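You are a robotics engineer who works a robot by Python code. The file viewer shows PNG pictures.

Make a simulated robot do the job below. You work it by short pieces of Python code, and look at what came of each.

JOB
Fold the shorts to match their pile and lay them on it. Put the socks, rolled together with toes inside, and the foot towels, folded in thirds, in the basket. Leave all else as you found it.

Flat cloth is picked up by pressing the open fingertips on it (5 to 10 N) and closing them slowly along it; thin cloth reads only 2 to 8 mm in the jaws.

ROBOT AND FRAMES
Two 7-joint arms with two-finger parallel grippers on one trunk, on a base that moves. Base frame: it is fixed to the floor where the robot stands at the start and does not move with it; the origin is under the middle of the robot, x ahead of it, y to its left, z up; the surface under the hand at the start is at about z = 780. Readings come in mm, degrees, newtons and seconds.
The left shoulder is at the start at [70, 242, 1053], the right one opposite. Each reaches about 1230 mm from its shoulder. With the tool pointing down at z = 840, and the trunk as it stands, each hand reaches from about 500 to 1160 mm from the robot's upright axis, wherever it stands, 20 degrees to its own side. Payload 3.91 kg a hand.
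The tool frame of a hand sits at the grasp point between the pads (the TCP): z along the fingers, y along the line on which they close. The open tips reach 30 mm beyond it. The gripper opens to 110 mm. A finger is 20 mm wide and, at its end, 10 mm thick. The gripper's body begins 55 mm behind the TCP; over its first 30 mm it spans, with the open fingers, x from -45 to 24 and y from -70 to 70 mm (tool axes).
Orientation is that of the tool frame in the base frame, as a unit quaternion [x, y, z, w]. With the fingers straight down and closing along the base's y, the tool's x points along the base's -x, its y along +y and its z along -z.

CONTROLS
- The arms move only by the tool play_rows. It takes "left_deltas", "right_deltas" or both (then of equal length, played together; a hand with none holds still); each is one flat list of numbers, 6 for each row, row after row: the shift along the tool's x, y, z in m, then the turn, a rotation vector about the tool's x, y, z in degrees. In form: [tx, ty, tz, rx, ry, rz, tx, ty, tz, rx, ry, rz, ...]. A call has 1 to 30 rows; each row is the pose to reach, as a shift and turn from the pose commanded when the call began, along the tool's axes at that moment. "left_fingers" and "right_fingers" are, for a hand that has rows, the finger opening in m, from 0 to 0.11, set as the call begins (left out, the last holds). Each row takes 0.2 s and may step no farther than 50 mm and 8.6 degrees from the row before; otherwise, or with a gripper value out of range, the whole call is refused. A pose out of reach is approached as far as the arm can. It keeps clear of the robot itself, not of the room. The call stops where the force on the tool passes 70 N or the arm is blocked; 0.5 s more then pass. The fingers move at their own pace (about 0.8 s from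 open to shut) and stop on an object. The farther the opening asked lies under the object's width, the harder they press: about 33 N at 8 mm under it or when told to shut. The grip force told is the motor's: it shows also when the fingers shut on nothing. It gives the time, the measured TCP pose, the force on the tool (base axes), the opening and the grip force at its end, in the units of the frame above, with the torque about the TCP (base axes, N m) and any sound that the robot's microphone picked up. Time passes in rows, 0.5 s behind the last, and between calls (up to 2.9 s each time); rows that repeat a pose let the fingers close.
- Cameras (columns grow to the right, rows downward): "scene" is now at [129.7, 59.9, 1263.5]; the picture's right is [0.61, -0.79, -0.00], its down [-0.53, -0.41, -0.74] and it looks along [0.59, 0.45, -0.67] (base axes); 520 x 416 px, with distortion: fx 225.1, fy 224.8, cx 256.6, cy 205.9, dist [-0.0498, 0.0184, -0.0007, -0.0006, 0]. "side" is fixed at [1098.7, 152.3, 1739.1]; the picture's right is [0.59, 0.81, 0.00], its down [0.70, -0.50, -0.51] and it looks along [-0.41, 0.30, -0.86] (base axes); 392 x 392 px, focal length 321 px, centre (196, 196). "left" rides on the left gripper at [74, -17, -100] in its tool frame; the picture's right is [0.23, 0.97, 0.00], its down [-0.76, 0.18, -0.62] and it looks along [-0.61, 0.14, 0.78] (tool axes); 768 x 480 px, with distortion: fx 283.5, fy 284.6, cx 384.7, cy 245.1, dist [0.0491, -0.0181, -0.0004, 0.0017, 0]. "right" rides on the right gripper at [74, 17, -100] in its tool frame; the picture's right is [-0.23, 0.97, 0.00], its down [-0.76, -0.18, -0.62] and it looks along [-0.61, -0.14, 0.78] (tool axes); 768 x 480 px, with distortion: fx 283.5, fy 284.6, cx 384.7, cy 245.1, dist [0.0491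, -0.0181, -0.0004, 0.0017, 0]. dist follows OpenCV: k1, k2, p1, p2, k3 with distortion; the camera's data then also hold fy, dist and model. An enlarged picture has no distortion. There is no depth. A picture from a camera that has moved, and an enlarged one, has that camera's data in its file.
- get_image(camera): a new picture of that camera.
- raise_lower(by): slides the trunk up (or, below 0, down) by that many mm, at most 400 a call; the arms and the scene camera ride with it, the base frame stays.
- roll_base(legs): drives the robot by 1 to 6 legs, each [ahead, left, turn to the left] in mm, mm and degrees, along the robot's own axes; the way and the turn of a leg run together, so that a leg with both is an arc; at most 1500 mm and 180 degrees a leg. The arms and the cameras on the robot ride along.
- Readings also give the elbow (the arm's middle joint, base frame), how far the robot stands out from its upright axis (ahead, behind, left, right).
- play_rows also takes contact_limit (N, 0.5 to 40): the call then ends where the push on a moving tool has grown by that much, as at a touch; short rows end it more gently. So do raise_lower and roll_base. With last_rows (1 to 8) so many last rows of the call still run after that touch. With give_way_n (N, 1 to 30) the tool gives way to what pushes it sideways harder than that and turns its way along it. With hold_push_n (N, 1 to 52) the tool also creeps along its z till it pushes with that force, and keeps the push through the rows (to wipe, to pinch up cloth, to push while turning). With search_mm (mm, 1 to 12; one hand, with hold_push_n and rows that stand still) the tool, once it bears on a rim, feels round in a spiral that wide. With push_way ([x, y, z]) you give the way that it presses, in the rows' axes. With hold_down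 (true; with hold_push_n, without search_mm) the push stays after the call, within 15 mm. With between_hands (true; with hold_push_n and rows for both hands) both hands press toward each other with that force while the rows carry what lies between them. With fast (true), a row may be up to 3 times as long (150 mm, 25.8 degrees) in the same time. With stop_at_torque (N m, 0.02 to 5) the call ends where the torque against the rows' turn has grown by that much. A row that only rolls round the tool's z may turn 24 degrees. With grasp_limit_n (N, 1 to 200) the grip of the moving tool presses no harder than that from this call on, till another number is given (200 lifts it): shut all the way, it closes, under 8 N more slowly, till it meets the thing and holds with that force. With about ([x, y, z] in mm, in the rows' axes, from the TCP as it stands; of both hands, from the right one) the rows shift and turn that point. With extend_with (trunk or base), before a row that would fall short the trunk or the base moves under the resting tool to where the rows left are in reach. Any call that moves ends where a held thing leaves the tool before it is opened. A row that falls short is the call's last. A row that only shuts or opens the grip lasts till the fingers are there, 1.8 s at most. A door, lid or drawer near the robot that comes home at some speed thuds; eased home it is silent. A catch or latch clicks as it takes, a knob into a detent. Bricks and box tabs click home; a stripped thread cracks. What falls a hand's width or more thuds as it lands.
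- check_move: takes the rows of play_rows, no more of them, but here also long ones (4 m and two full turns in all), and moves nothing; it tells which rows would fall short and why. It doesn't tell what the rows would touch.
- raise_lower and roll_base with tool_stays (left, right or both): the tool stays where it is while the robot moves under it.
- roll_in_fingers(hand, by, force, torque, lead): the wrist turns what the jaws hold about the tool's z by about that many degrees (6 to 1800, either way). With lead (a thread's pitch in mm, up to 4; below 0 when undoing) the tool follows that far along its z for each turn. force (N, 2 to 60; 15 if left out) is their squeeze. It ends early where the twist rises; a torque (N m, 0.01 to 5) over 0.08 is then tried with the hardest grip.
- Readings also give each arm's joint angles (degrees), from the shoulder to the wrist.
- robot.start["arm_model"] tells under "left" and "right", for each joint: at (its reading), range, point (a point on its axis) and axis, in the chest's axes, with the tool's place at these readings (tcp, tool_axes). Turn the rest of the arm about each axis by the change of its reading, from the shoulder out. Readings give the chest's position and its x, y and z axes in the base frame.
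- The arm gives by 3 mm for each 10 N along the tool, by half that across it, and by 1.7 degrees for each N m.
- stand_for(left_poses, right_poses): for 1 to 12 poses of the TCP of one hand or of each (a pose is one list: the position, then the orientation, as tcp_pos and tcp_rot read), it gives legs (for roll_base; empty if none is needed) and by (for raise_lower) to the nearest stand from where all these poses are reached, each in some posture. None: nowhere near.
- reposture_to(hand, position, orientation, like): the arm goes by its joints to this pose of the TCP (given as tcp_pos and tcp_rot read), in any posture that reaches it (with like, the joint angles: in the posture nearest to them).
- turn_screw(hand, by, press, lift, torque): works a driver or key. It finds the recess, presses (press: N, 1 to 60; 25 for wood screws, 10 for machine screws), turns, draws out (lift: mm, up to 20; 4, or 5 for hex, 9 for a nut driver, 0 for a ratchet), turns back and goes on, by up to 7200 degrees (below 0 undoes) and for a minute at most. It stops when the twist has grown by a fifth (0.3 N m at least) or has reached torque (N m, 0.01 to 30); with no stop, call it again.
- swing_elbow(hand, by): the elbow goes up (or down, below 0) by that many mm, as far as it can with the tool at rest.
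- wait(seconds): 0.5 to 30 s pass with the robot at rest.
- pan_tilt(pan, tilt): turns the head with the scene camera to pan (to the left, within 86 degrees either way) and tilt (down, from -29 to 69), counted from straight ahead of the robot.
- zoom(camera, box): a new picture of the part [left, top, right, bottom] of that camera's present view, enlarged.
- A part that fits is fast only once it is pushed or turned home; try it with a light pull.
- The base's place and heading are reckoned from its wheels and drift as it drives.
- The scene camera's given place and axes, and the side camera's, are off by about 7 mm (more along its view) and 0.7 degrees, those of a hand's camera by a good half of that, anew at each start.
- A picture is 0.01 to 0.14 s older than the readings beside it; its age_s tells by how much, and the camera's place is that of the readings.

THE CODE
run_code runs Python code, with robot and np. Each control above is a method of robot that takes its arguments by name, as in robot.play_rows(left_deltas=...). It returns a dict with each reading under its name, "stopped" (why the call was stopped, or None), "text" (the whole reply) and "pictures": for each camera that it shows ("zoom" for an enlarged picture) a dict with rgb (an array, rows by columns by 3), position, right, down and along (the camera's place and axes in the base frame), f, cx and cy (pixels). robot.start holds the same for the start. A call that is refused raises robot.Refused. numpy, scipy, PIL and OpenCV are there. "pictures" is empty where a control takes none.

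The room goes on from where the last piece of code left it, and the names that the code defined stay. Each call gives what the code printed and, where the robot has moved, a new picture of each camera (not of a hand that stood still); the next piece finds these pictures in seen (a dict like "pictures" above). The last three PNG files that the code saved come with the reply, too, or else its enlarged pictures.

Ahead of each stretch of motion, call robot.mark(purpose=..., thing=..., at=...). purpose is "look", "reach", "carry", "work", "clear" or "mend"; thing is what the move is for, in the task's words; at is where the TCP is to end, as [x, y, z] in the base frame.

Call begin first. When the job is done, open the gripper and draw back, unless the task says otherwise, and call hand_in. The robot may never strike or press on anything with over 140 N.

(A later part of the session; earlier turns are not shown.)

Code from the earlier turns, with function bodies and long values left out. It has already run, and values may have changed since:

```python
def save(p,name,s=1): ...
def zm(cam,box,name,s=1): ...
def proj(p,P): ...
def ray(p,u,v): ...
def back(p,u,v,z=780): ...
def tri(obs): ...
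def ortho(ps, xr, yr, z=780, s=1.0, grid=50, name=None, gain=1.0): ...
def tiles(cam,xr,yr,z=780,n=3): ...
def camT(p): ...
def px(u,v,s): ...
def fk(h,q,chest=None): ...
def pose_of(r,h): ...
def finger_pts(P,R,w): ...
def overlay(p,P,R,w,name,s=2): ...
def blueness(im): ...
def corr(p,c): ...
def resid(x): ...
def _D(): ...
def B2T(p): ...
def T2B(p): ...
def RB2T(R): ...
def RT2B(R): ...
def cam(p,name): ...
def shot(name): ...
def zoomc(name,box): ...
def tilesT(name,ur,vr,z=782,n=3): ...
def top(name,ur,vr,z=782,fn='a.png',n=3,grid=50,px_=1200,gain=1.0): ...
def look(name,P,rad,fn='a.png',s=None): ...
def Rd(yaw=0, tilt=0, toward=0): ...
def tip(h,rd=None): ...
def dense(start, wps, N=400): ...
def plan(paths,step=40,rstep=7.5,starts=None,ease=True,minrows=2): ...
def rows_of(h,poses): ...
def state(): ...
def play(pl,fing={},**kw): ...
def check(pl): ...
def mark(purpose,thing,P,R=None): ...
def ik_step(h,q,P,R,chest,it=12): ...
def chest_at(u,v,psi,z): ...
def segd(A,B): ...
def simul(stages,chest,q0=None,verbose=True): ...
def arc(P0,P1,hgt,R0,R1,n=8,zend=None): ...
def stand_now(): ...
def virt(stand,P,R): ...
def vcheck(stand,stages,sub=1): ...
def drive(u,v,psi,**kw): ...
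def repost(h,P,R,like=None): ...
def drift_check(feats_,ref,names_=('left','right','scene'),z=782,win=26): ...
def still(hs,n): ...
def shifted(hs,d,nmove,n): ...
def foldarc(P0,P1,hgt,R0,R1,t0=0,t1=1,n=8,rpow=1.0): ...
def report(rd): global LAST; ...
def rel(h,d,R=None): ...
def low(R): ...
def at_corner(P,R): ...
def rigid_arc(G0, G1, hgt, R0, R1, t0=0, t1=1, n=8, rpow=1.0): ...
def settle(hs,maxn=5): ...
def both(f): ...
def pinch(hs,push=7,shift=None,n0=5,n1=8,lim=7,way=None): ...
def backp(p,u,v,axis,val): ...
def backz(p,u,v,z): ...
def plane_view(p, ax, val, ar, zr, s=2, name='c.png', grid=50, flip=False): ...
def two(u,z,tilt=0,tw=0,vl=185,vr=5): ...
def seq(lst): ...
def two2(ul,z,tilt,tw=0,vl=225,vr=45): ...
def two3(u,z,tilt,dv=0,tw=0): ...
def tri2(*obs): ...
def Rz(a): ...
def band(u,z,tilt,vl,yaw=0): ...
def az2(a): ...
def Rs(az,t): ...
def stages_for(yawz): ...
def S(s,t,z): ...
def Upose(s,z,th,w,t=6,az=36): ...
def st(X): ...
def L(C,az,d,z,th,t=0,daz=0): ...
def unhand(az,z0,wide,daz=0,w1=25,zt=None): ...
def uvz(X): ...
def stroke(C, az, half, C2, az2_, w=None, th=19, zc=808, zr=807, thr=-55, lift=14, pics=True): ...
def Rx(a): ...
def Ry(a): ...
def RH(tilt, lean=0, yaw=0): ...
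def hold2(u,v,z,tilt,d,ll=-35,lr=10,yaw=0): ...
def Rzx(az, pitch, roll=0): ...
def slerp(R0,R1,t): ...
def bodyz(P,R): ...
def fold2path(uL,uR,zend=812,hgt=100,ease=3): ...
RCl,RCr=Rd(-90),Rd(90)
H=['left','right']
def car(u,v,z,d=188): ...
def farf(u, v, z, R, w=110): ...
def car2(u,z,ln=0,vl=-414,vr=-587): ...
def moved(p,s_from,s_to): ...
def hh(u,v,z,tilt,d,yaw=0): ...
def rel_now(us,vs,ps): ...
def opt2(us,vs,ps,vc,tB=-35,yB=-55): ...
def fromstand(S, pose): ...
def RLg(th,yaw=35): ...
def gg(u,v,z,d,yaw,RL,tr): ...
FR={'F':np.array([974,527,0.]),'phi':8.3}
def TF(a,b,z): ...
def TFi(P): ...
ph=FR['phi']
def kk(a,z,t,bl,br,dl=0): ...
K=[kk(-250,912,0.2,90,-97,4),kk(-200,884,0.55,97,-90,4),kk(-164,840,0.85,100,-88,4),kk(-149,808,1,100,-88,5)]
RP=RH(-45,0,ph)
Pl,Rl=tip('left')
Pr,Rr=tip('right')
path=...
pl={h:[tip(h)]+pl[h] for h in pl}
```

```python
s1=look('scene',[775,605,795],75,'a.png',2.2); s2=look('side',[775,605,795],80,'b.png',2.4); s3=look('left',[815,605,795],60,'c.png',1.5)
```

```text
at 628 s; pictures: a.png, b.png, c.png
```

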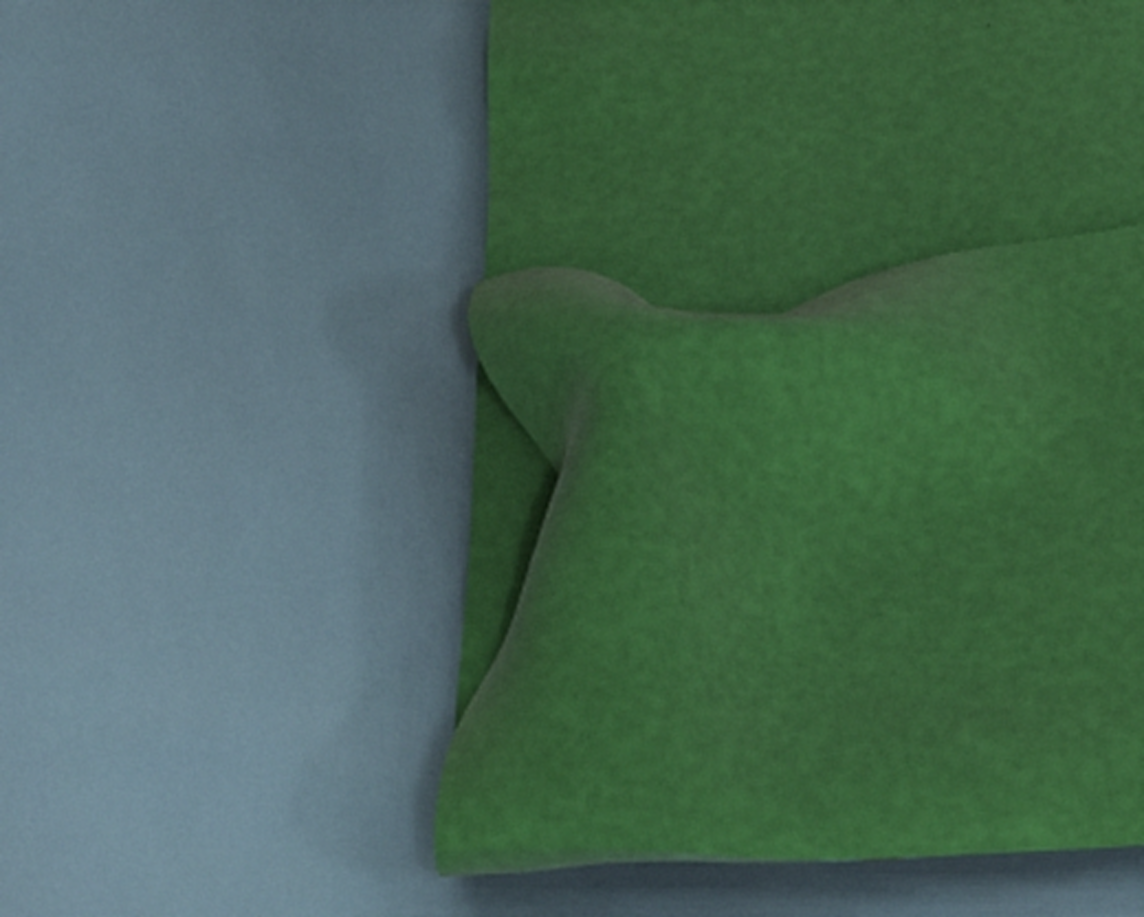

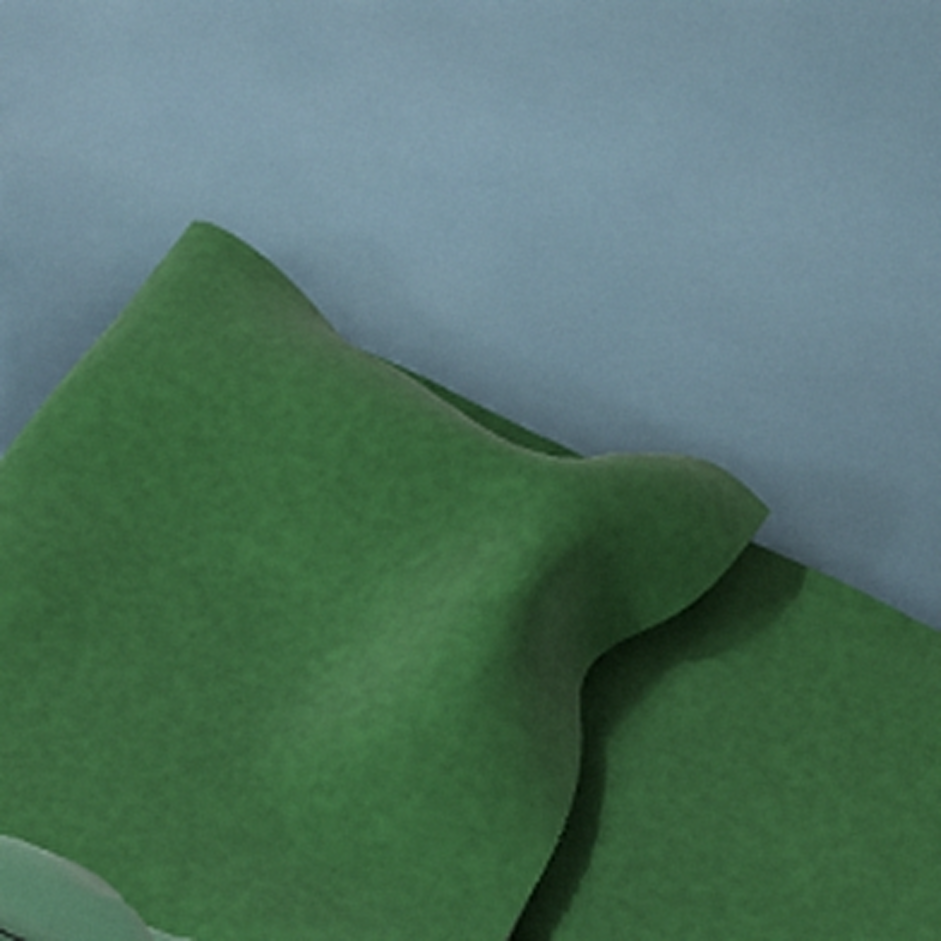

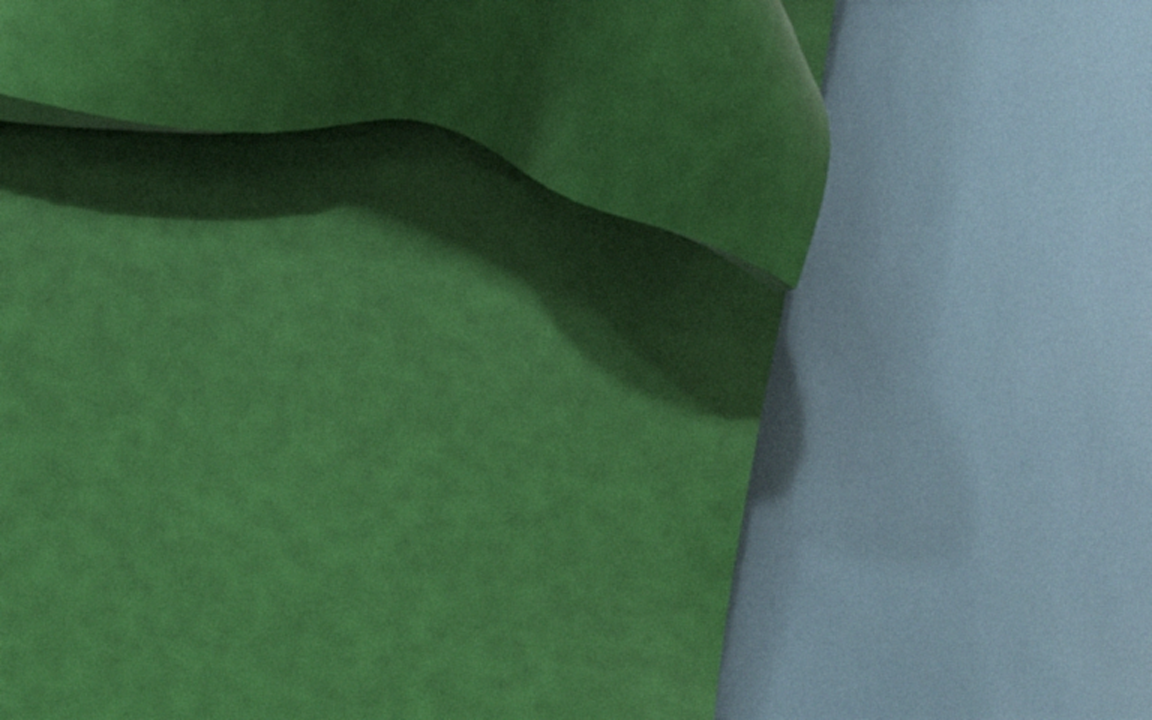

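```python
X1,r1=tri2((s2,768,511),(s3,795,289)); X2,r2=tri2((s2,197,221),(s1,437,868)); print(X1,r1,TFi(X1),X2,r2,TFi(X2))
print(tri2((s2,700,458),(s3,829,140),(s1,478,355)))
for yw in (-90,90):
    Rq=Rd(yw+ph); 
    path={'left':[(TF(-120,116,880),slerp(RP,Rq,0.6)),(TF(-196,116,845),Rq),(TF(-196,116,792),Rq)]}
    simul([('go',path)],chest_at(*stand_now()))
```

```text
[815.9 631.1 796.3] [0.6 0.6] [-141.4  125.8  796.3] [701.1 620.3 792.8] [3.1 3.1] [-256.6  131.7  792.8]
(array([798.8, 629.5, 796.6]), array([3.8, 0.6, 3.6]))
go rows 16 err {'left': 0} gap 197 elbz 1185 {'left': [88, 46, -112, 121, 77, -71, -4]}
go rows 16 err {'left': 8} gap 206 elbz 1087 {'left': [72, 48, -92, 121, 72, -83, 172]}
at 628 s; pictures: none, as the robot has not moved
```

```python
Rq=Rd(-90+ph)
PR=at_corner(TF(-12,-104,786.5),RP)
path={'left':[(TF(-110,114,868),slerp(RP,Rq,0.55)),(TF(-197,119,838),Rq),(TF(-199,119,794),Rq)],'right':[(tip('right')[0],RP),(PR+[0,0,18],RP),(PR,RP)]}
mark('mend','green foot towel',*path['left'][-1])
play(plan(path,step=26,rstep=8.3),{'left':82})
play(still(['left'],6),hold_push_n=5)
a=look('scene',[765,605,795],85,'a.png',1.6)
play(still(['left'],4),{'left':95},hold_push_n=5); state()
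b=look('scene',[765,605,795],85,'b.png',1.6)
```

```text
left tip [760.8 617.4 786.8] z [0.0, 0.0, -1.0] y [0.99, 0.14, 0.0] w 94.6 gf 0.1 F [-0.4  1.1  4.6] q [91, 45, -114, 122, 76, -70, -3] elb [623, 1063, 1195]
right tip [970.6 420.9 793.8] z [-0.7, -0.11, -0.71] y [-0.15, 0.99, -0.0] w 35.9 gf 0.2 F [ 1.1  0.6 -0.7] q [89, 10, -120, 58, 131, -101, 32] elb [766, 151, 1173]
at 634 s; pictures: scene, right, left, side, a.png, b.png
```

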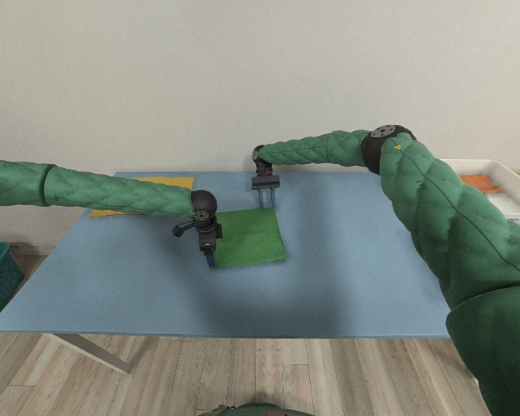

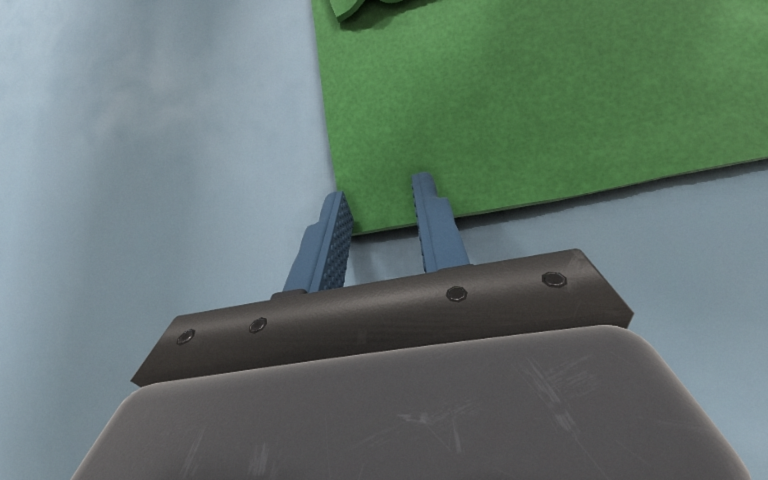

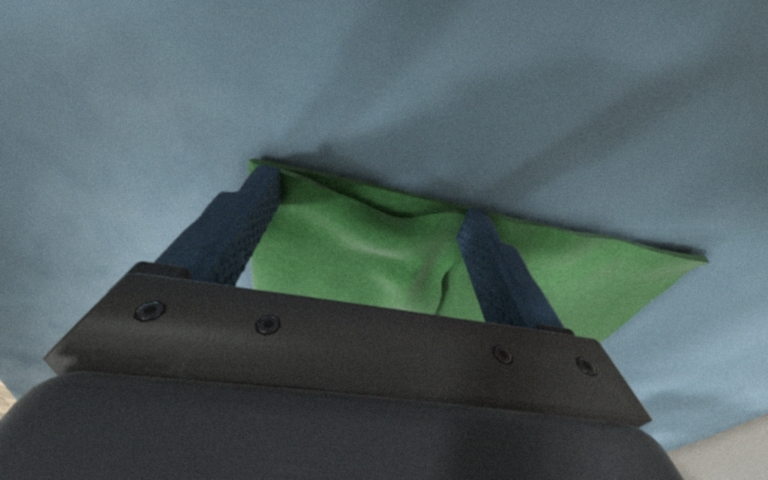

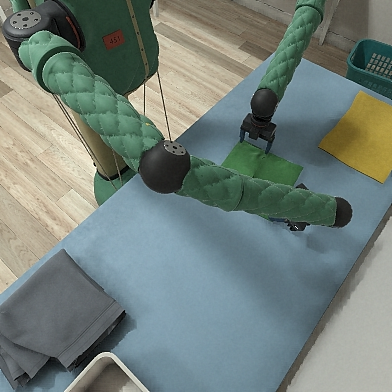

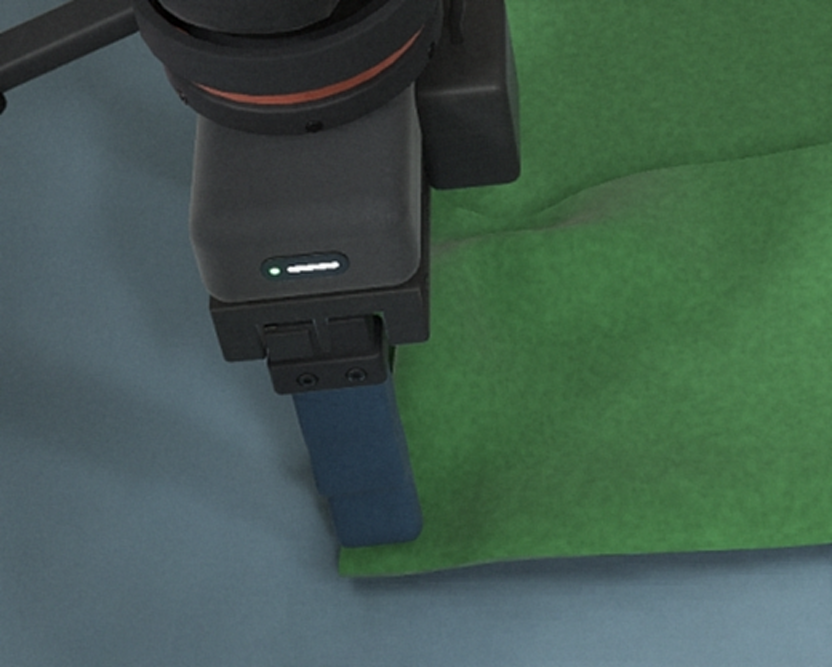

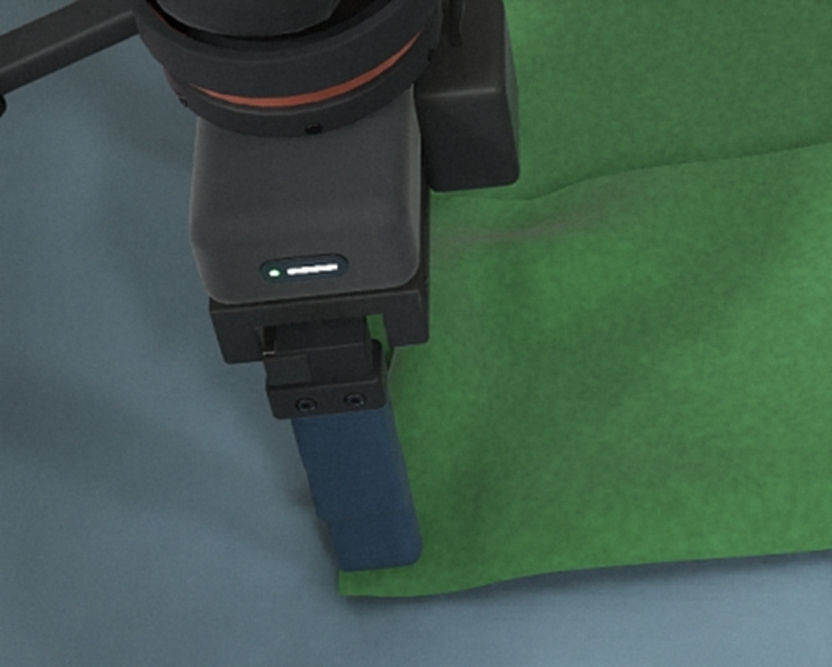

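```python
a=look('left',tip('left')[0],70,'a.png',1.7); b=look('side',[765,605,795],90,'b.png',2.2)
```

```text
at 634 s; pictures: a.png, b.png
```

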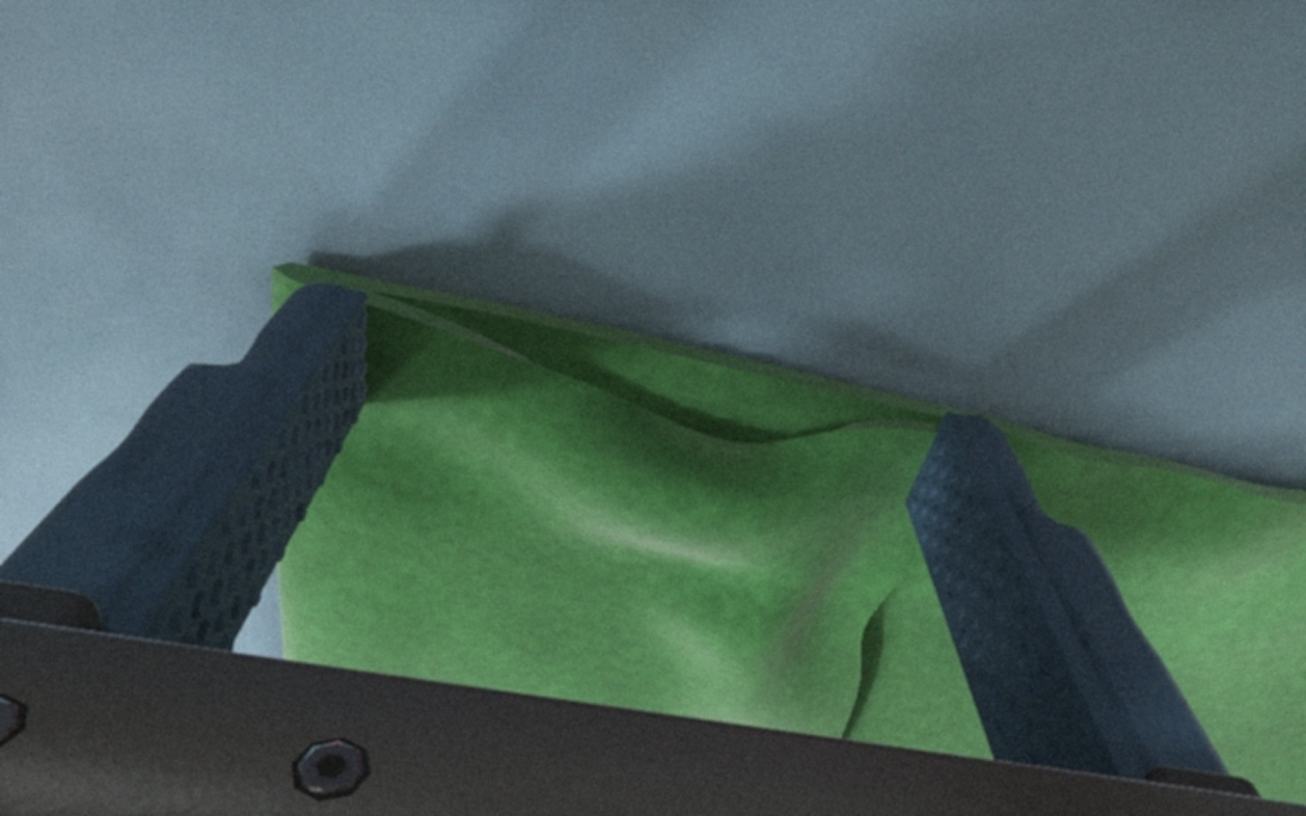

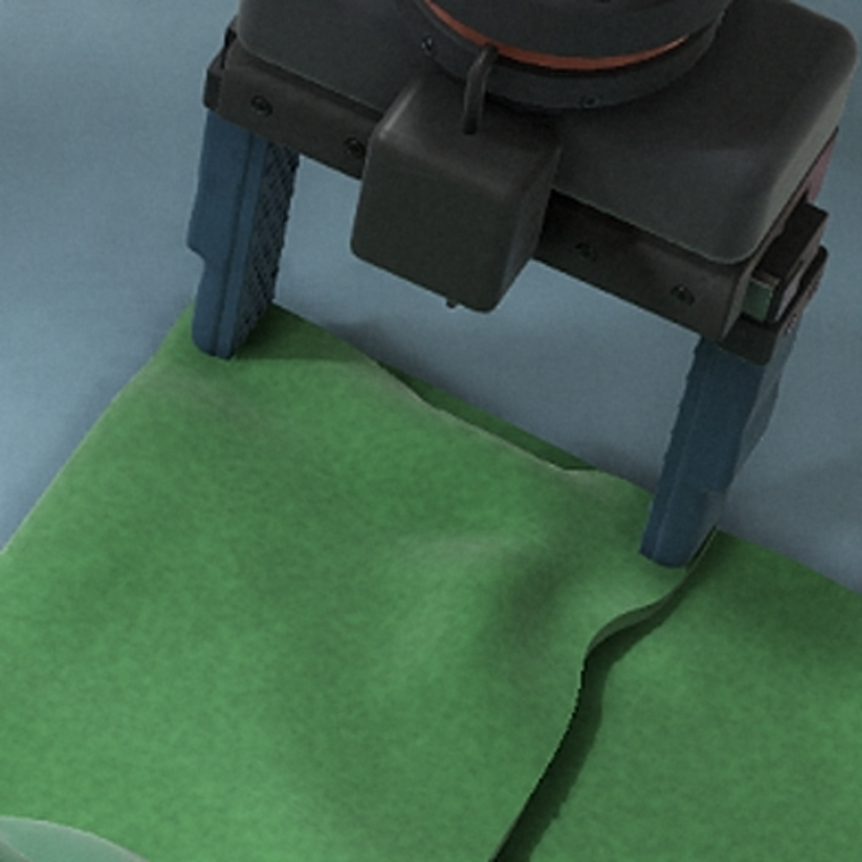

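```python
play(still(['left'],3),{'left':102},hold_push_n=5)
a=look('left',tip('left')[0],70,'a.png',1.3)
P,R=tip('left')
path={'left':[(P+[0,0,28],R),(TF(-110,112,866),slerp(Rq,RP,0.5)),(TF(-18,100,822),RP)]}
pl=plan(path,step=26,rstep=8.3)
mark('reach','green foot towel',*path['left'][-1])
play({'left':pl['left'][:3]}); play({'left':pl['left'][3:]},{'left':36}); state()
top('scene',(660,1040),(320,700),z=789,fn='b.png')
top('left',(780,1040),(480,700),z=786,fn='c.png',grid=20,px_=800)
```

```text
left tip [941.4 624.5 821.6] z [-0.7, -0.1, -0.7] y [-0.15, 0.99, 0.0] w 35.9 gf 0.0 F [-2.3  2.   0.2] q [88, 28, -112, 71, 129, -99, 46] elb [714, 926, 1174]
right tip [970.5 421.3 793.6] z [-0.7, -0.11, -0.71] y [-0.15, 0.99, -0.0] w 35.9 gf 0.0 F [ 0.8  0.1 -1. ] q [89, 11, -120, 58, 131, -101, 33] elb [767, 150, 1174]
b.png scale 2.632
c.png scale 3.636
at 640 s; pictures: scene, left, side, a.png, b.png, c.png
```

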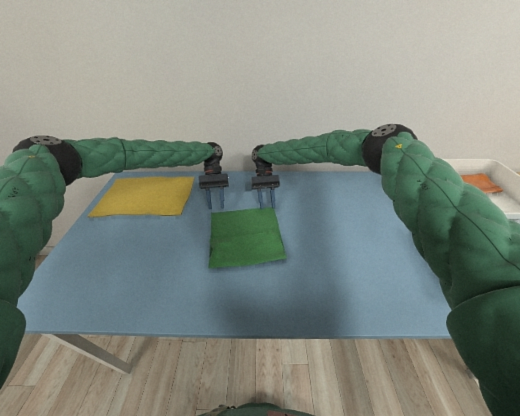

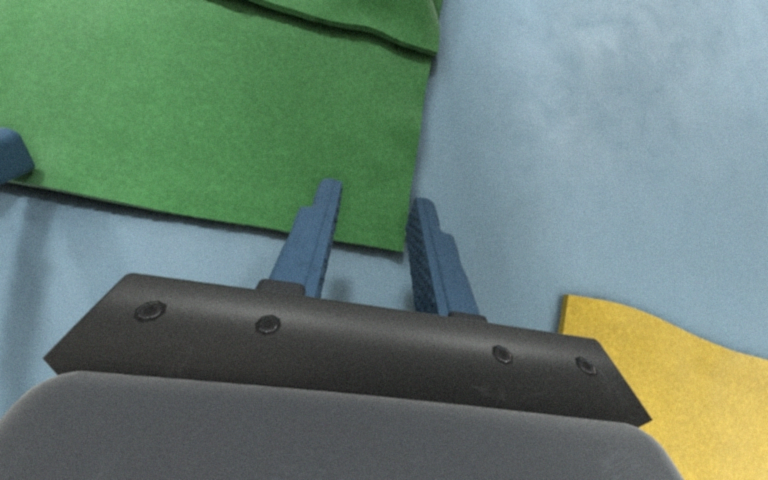

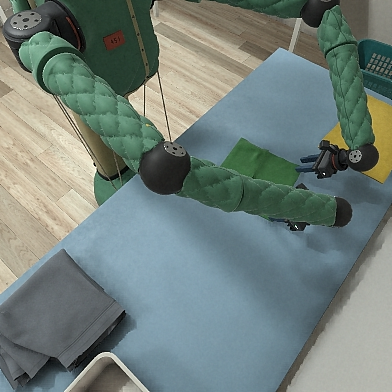

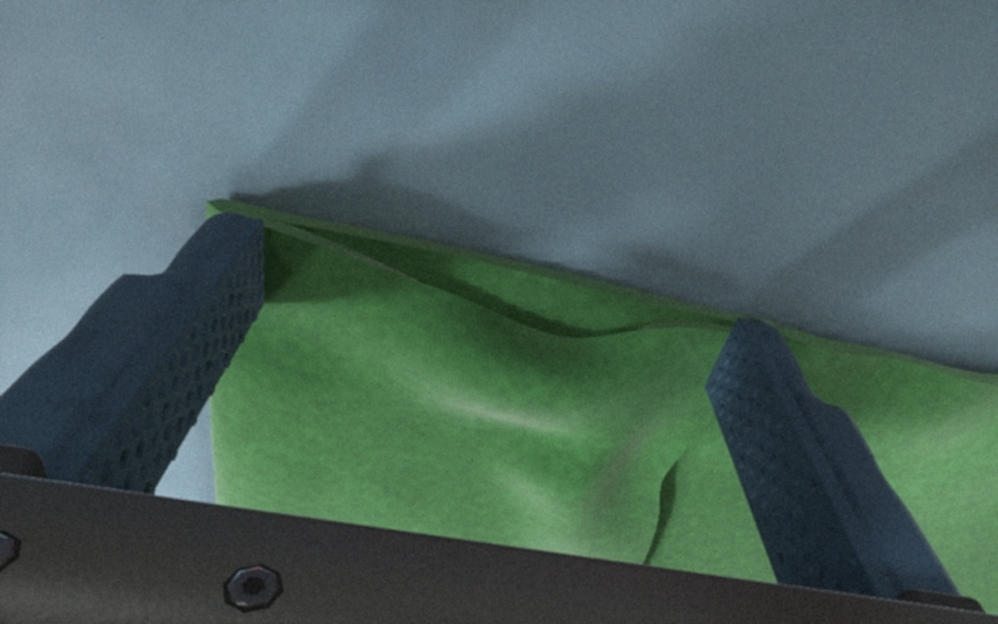

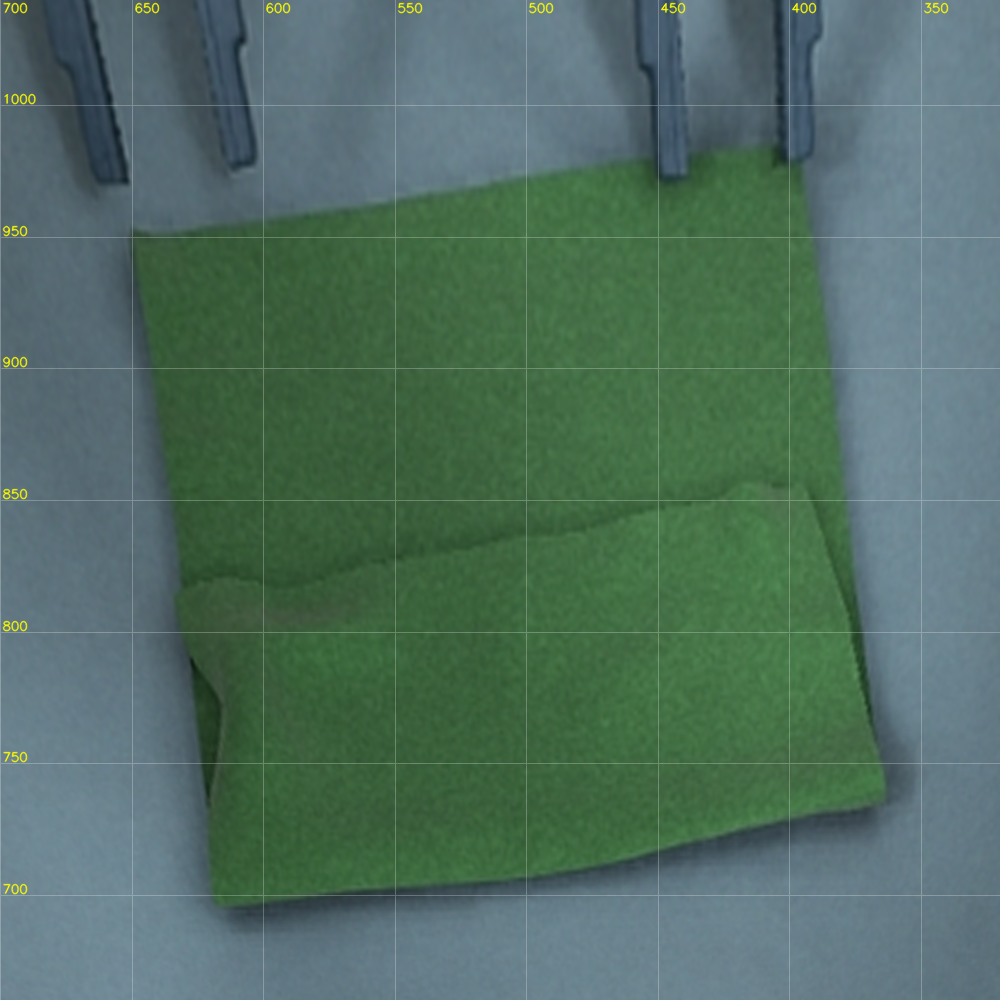

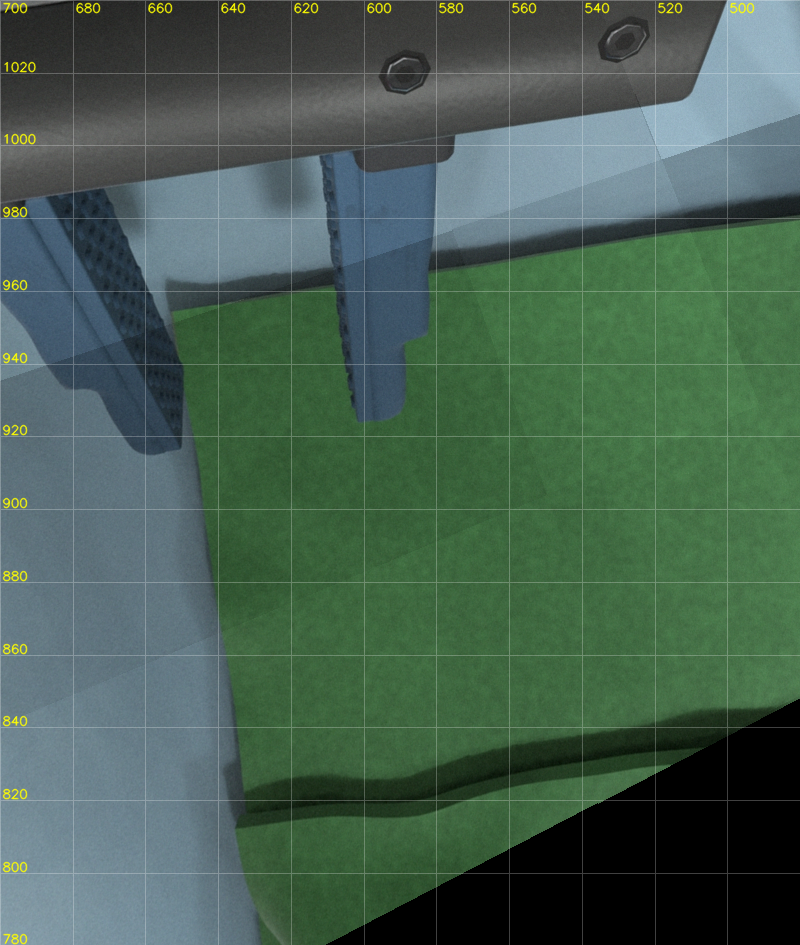

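```python
def pinch2(way,ev,sh=13,n0=5,n1=10,push=7):
    kw={'push_way':[float(x) for x in way]}
    play(still(H,n0),hold_push_n=push,**kw)
    pl={h:[(tip(h)[0]+sg*ev*sh*min(1,max(0,(i-0.3)/(n1-2))),tip(h)[1]) for i in range(n1)] for h,sg in (('left',-1),('right',1))}
    play(pl,{'left':0,'right':0},hold_push_n=push,grasp_limit_n=7,**kw); state()
    play(still(H,2),{'left':0,'right':0},hold_push_n=5,grasp_limit_n=20,**kw); state()
ev=Rz(ph)@[0,1.,0]
path={'left':[(at_corner(TF(-11,100,785.5),RP),RP)],'right':[(at_corner(TF(-13,-102,785.5),RP),RP)]}
mark('reach','green foot towel',*path['left'][-1])
play(plan(path,step=16))
wayP=RP.T@[0,0,-1]
pinch2(wayP,ev)
```

```text
left tip [944.2 611.4 789.8] z [-0.7, -0.1, -0.71] y [-0.15, 0.99, 0.0] w 4.3 gf 8.1 F [-2.4  3.5  6.8] q [86, 26, -112, 68, 128, -97, 45] elb [719, 909, 1154]
right tip [967.8 435.9 788.7] z [-0.7, -0.1, -0.7] y [-0.14, 0.99, 0.01] w 4.5 gf 8.6 F [ 0.3 -2.3  6.9] q [87, 10, -119, 57, 131, -101, 33] elb [766, 160, 1164]
left tip [944.2 611.1 789.9] z [-0.7, -0.1, -0.71] y [-0.15, 0.99, 0.0] w 3.9 gf 18.1 F [-2.4  3.4  4.9] q [86, 26, -112, 68, 128, -97, 45] elb [720, 909, 1154]
right tip [967.2 436.5 788.8] z [-0.7, -0.1, -0.71] y [-0.15, 0.99, 0.0] w 3.9 gf 17.4 F [ 1.8 -1.3  4.6] q [88, 10, -119, 57, 130, -101, 33] elb [767, 159, 1166]
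at 648 s; pictures: scene, right, left, side
```

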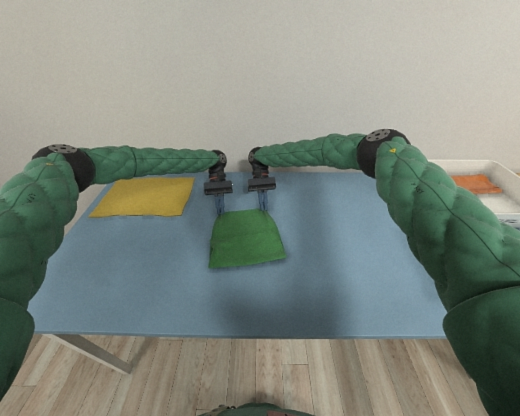

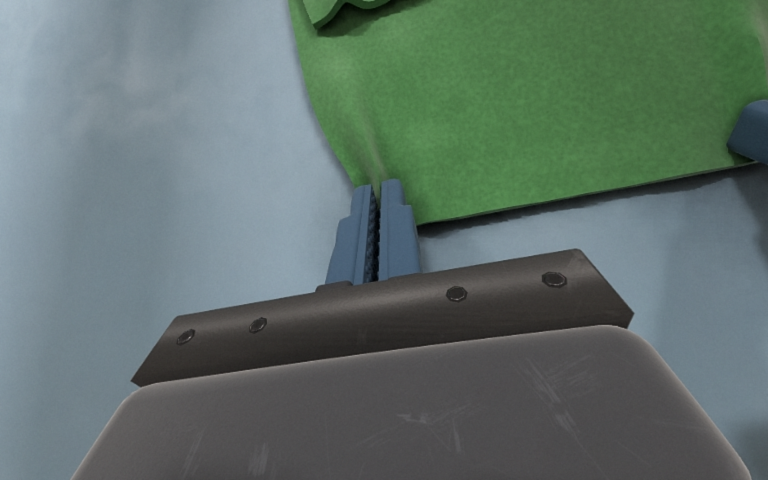

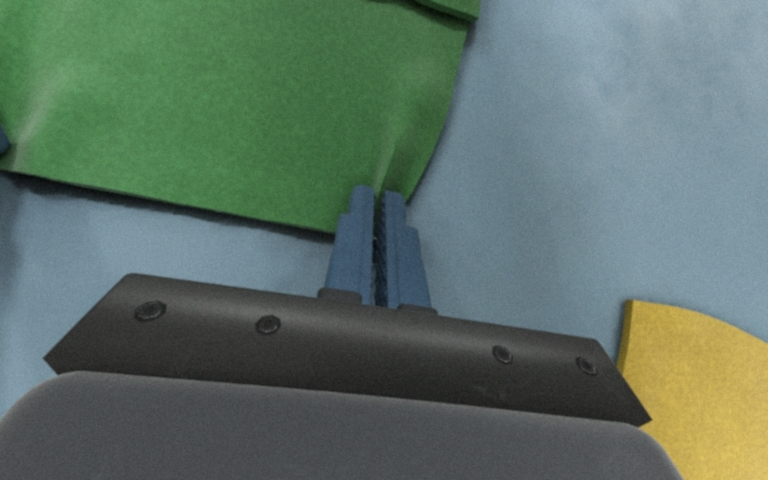

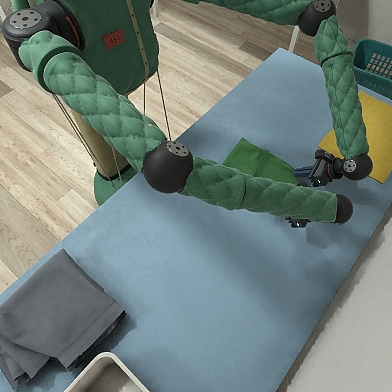

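```python
RE=RH(48,0,ph)
def fold2T(aL,aR,zend=814,hgt=92):
    out={}
    for h,ae in (('left',aL),('right',aR)):
        P,R=tip(h); G0=P+low(RP); G0[2]=786; b=TFi(P)[1]; G1=TF(ae,b,zend)
        out[h]=rigid_arc(G0,G1,hgt,RP,RE,n=10)
    return out
path=fold2T(-224,-223)
simul([('fold',path)],chest_at(*stand_now())); pl=plan(path,step=24,rstep=7); check(pl)
```

```text
fold rows 14 err {'left': 0, 'right': 0} gap 176 elbz 1136 {'left': [83, 39, -121, 137, 15, -93, 119], 'right': [87, 34, -124, 134, 14, -81, 113]}
check: every row is in reach
at 648 s; pictures: scene, side
```

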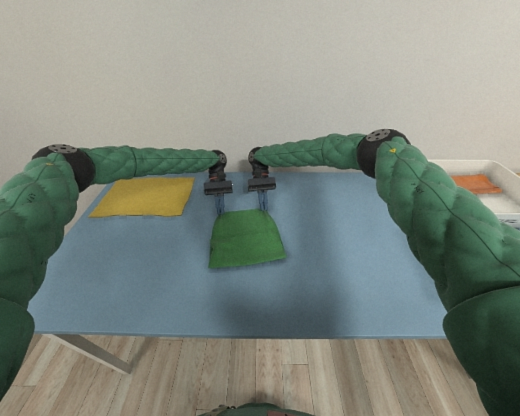

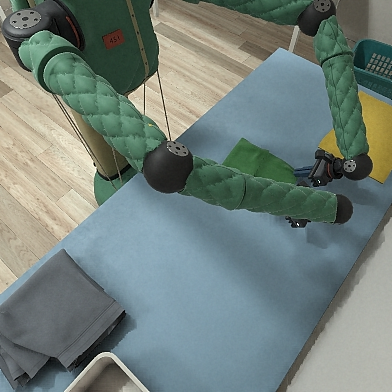

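```python
mark('work','green foot towel',*path['right'][-1])
play(pl); state()
top('side',(660,940),(320,700),z=793,fn='b.png')
```

```text
left tip [731.9 579.6 804.1] z [0.74, 0.11, -0.67] y [-0.15, 0.99, 0.0] w 3.8 gf 17.7 F [1.8 0.4 0.5] q [88, 35, -127, 138, 17, -93, 125] elb [676, 991, 1171]
right tip [758.7 405.1 804.7] z [0.74, 0.1, -0.67] y [-0.14, 0.99, -0.0] w 3.9 gf 17.6 F [-0.8 -0.2  0. ] q [90, 33, -127, 135, 14, -81, 116] elb [704, -49, 1185]
b.png scale 3.158
at 652 s; pictures: scene, right, left, side, b.png
```

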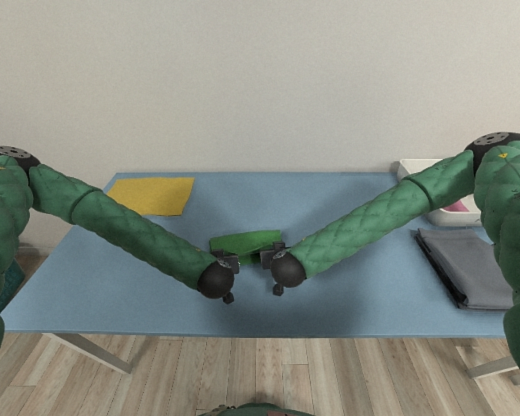

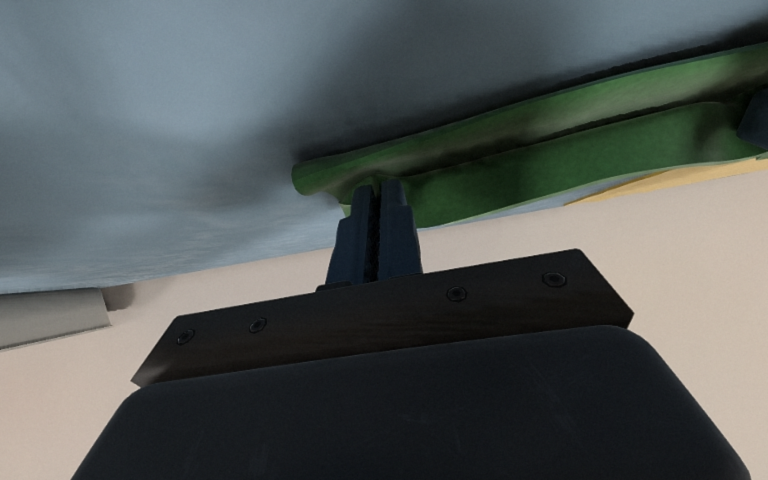

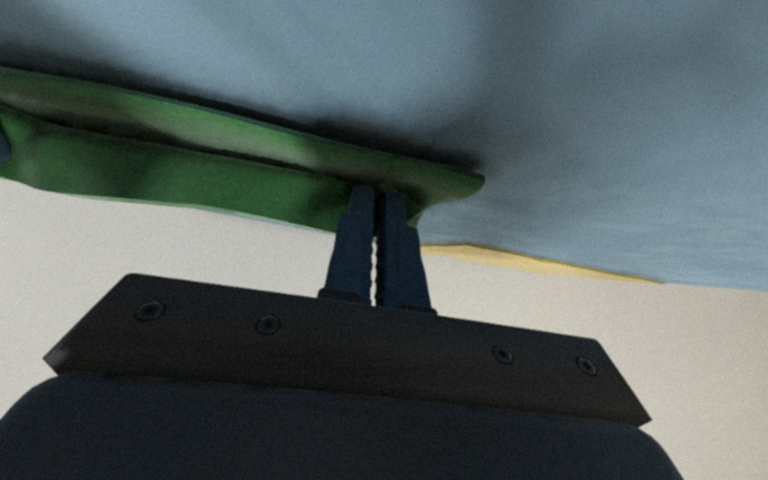

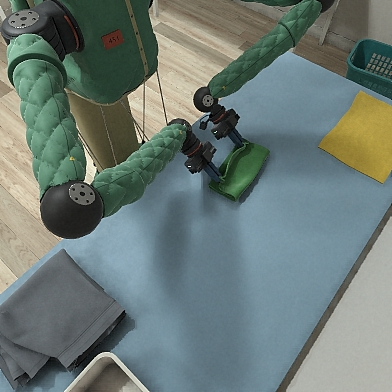

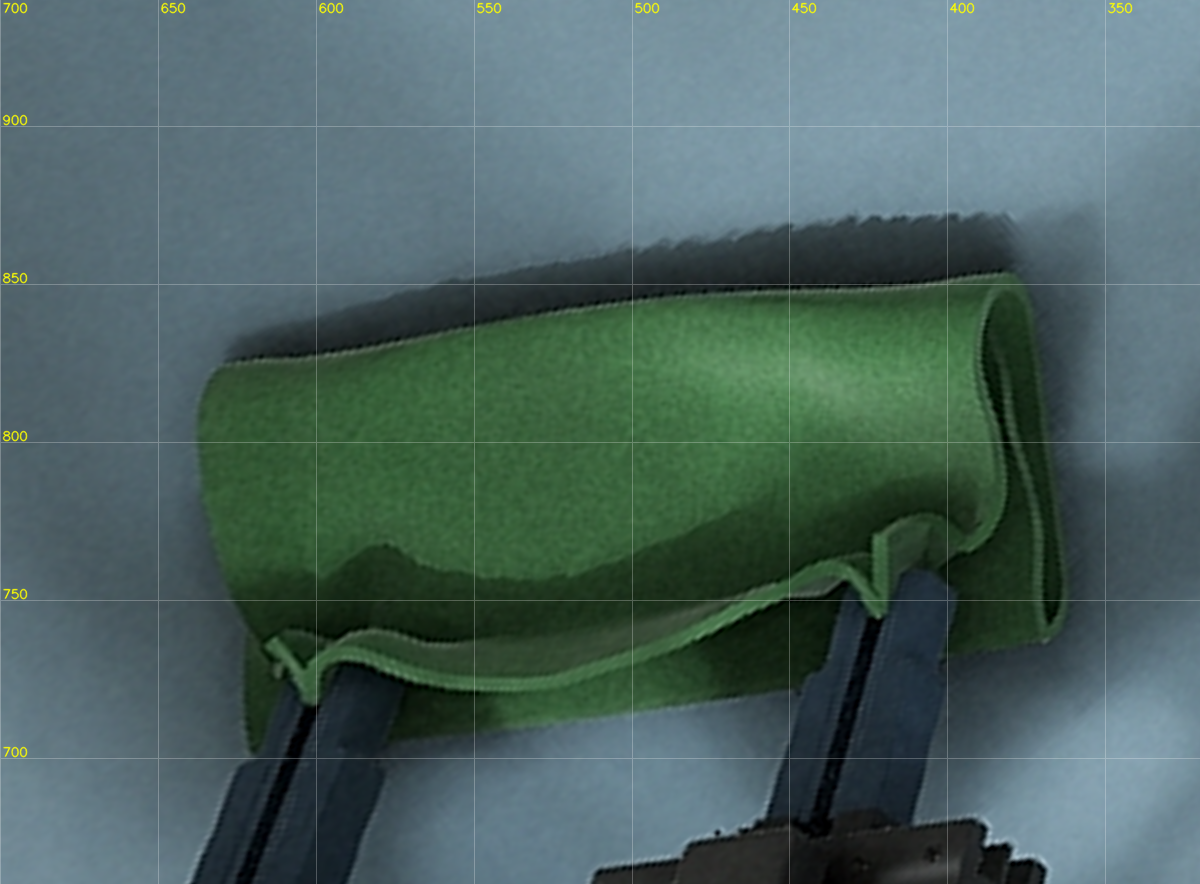

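```python
eu=Rz(ph)@[1.,0,0]
Pl,Pr=tip('left')[0],tip('right')[0]
mark('work','green foot towel',Pr-6*ev,RE)
play(plan({'left':[(Pl+5*ev,RE)],'right':[(Pr-6*ev,RE)]},step=5))
Pl,Pr=tip('left')[0],tip('right')[0]
RCl2,RCr2=Rz(ph)@RCl,Rz(ph)@RCr
def rel(P,sg,RC,b):
    o=lambda a,c,z: P+a*eu+sg*c*ev+[0,0,z]
    return [(o(-8,2,1),RE),(o(-26,5,10),RE),(o(-28,8,52),slerp(RE,RC,0.28)),(TF(-200,b*1.1,888),slerp(RE,RC,0.72)),(TF(-155,b,845),RC)]
path={'left':rel(Pl,1,RCl2,90),'right':rel(Pr,-1,RCr2,-90)}
simul([('rel',path)],chest_at(*stand_now()))
pl=plan(path,step=24,rstep=8.2)
mark('clear','green foot towel',*path['right'][1])
play({h:pl[h][:4] for h in pl},{'left':26,'right':26},grasp_limit_n=200)
mark('reach','green foot towel',*path['right'][-1])
play({h:pl[h][4:] for h in pl},{'left':52,'right':52}); state()
top('scene',(660,940),(320,700),z=795,fn='a.png')
top('left',(660,900),(480,680),z=795,fn='b.png',grid=20,px_=700)
top('right',(680,920),(330,530),z=795,fn='c.png',grid=20,px_=700)
```

```text
rel rows 16 err {'left': 0, 'right': 0} gap 180 elbz 1169 {'left': [109, 35, -131, 117, 92, -56, -7], 'right': [110, 23, -132, 111, 98, -53, -20]}
left tip [807.5 593.2 844.8] z [-0.0, -0.01, -1.0] y [0.99, 0.15, -0.0] w 51.8 gf 0.0 F [-0.5  0.  -0.3] q [106, 38, -125, 118, 89, -62, -6] elb [653, 1013, 1304]
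right tip [833.2 416.1 843.8] z [-0.0, -0.01, -1.0] y [-0.99, -0.14, 0.0] w 51.9 gf 0.1 F [ 0.1 -0.1 -0.3] q [108, 26, -127, 112, 95, -58, -18] elb [713, 5, 1333]
a.png scale 3.158
b.png scale 3.5
c.png scale 3.5
at 658 s; pictures: scene, right, left, side, a.png, b.png, c.png
```

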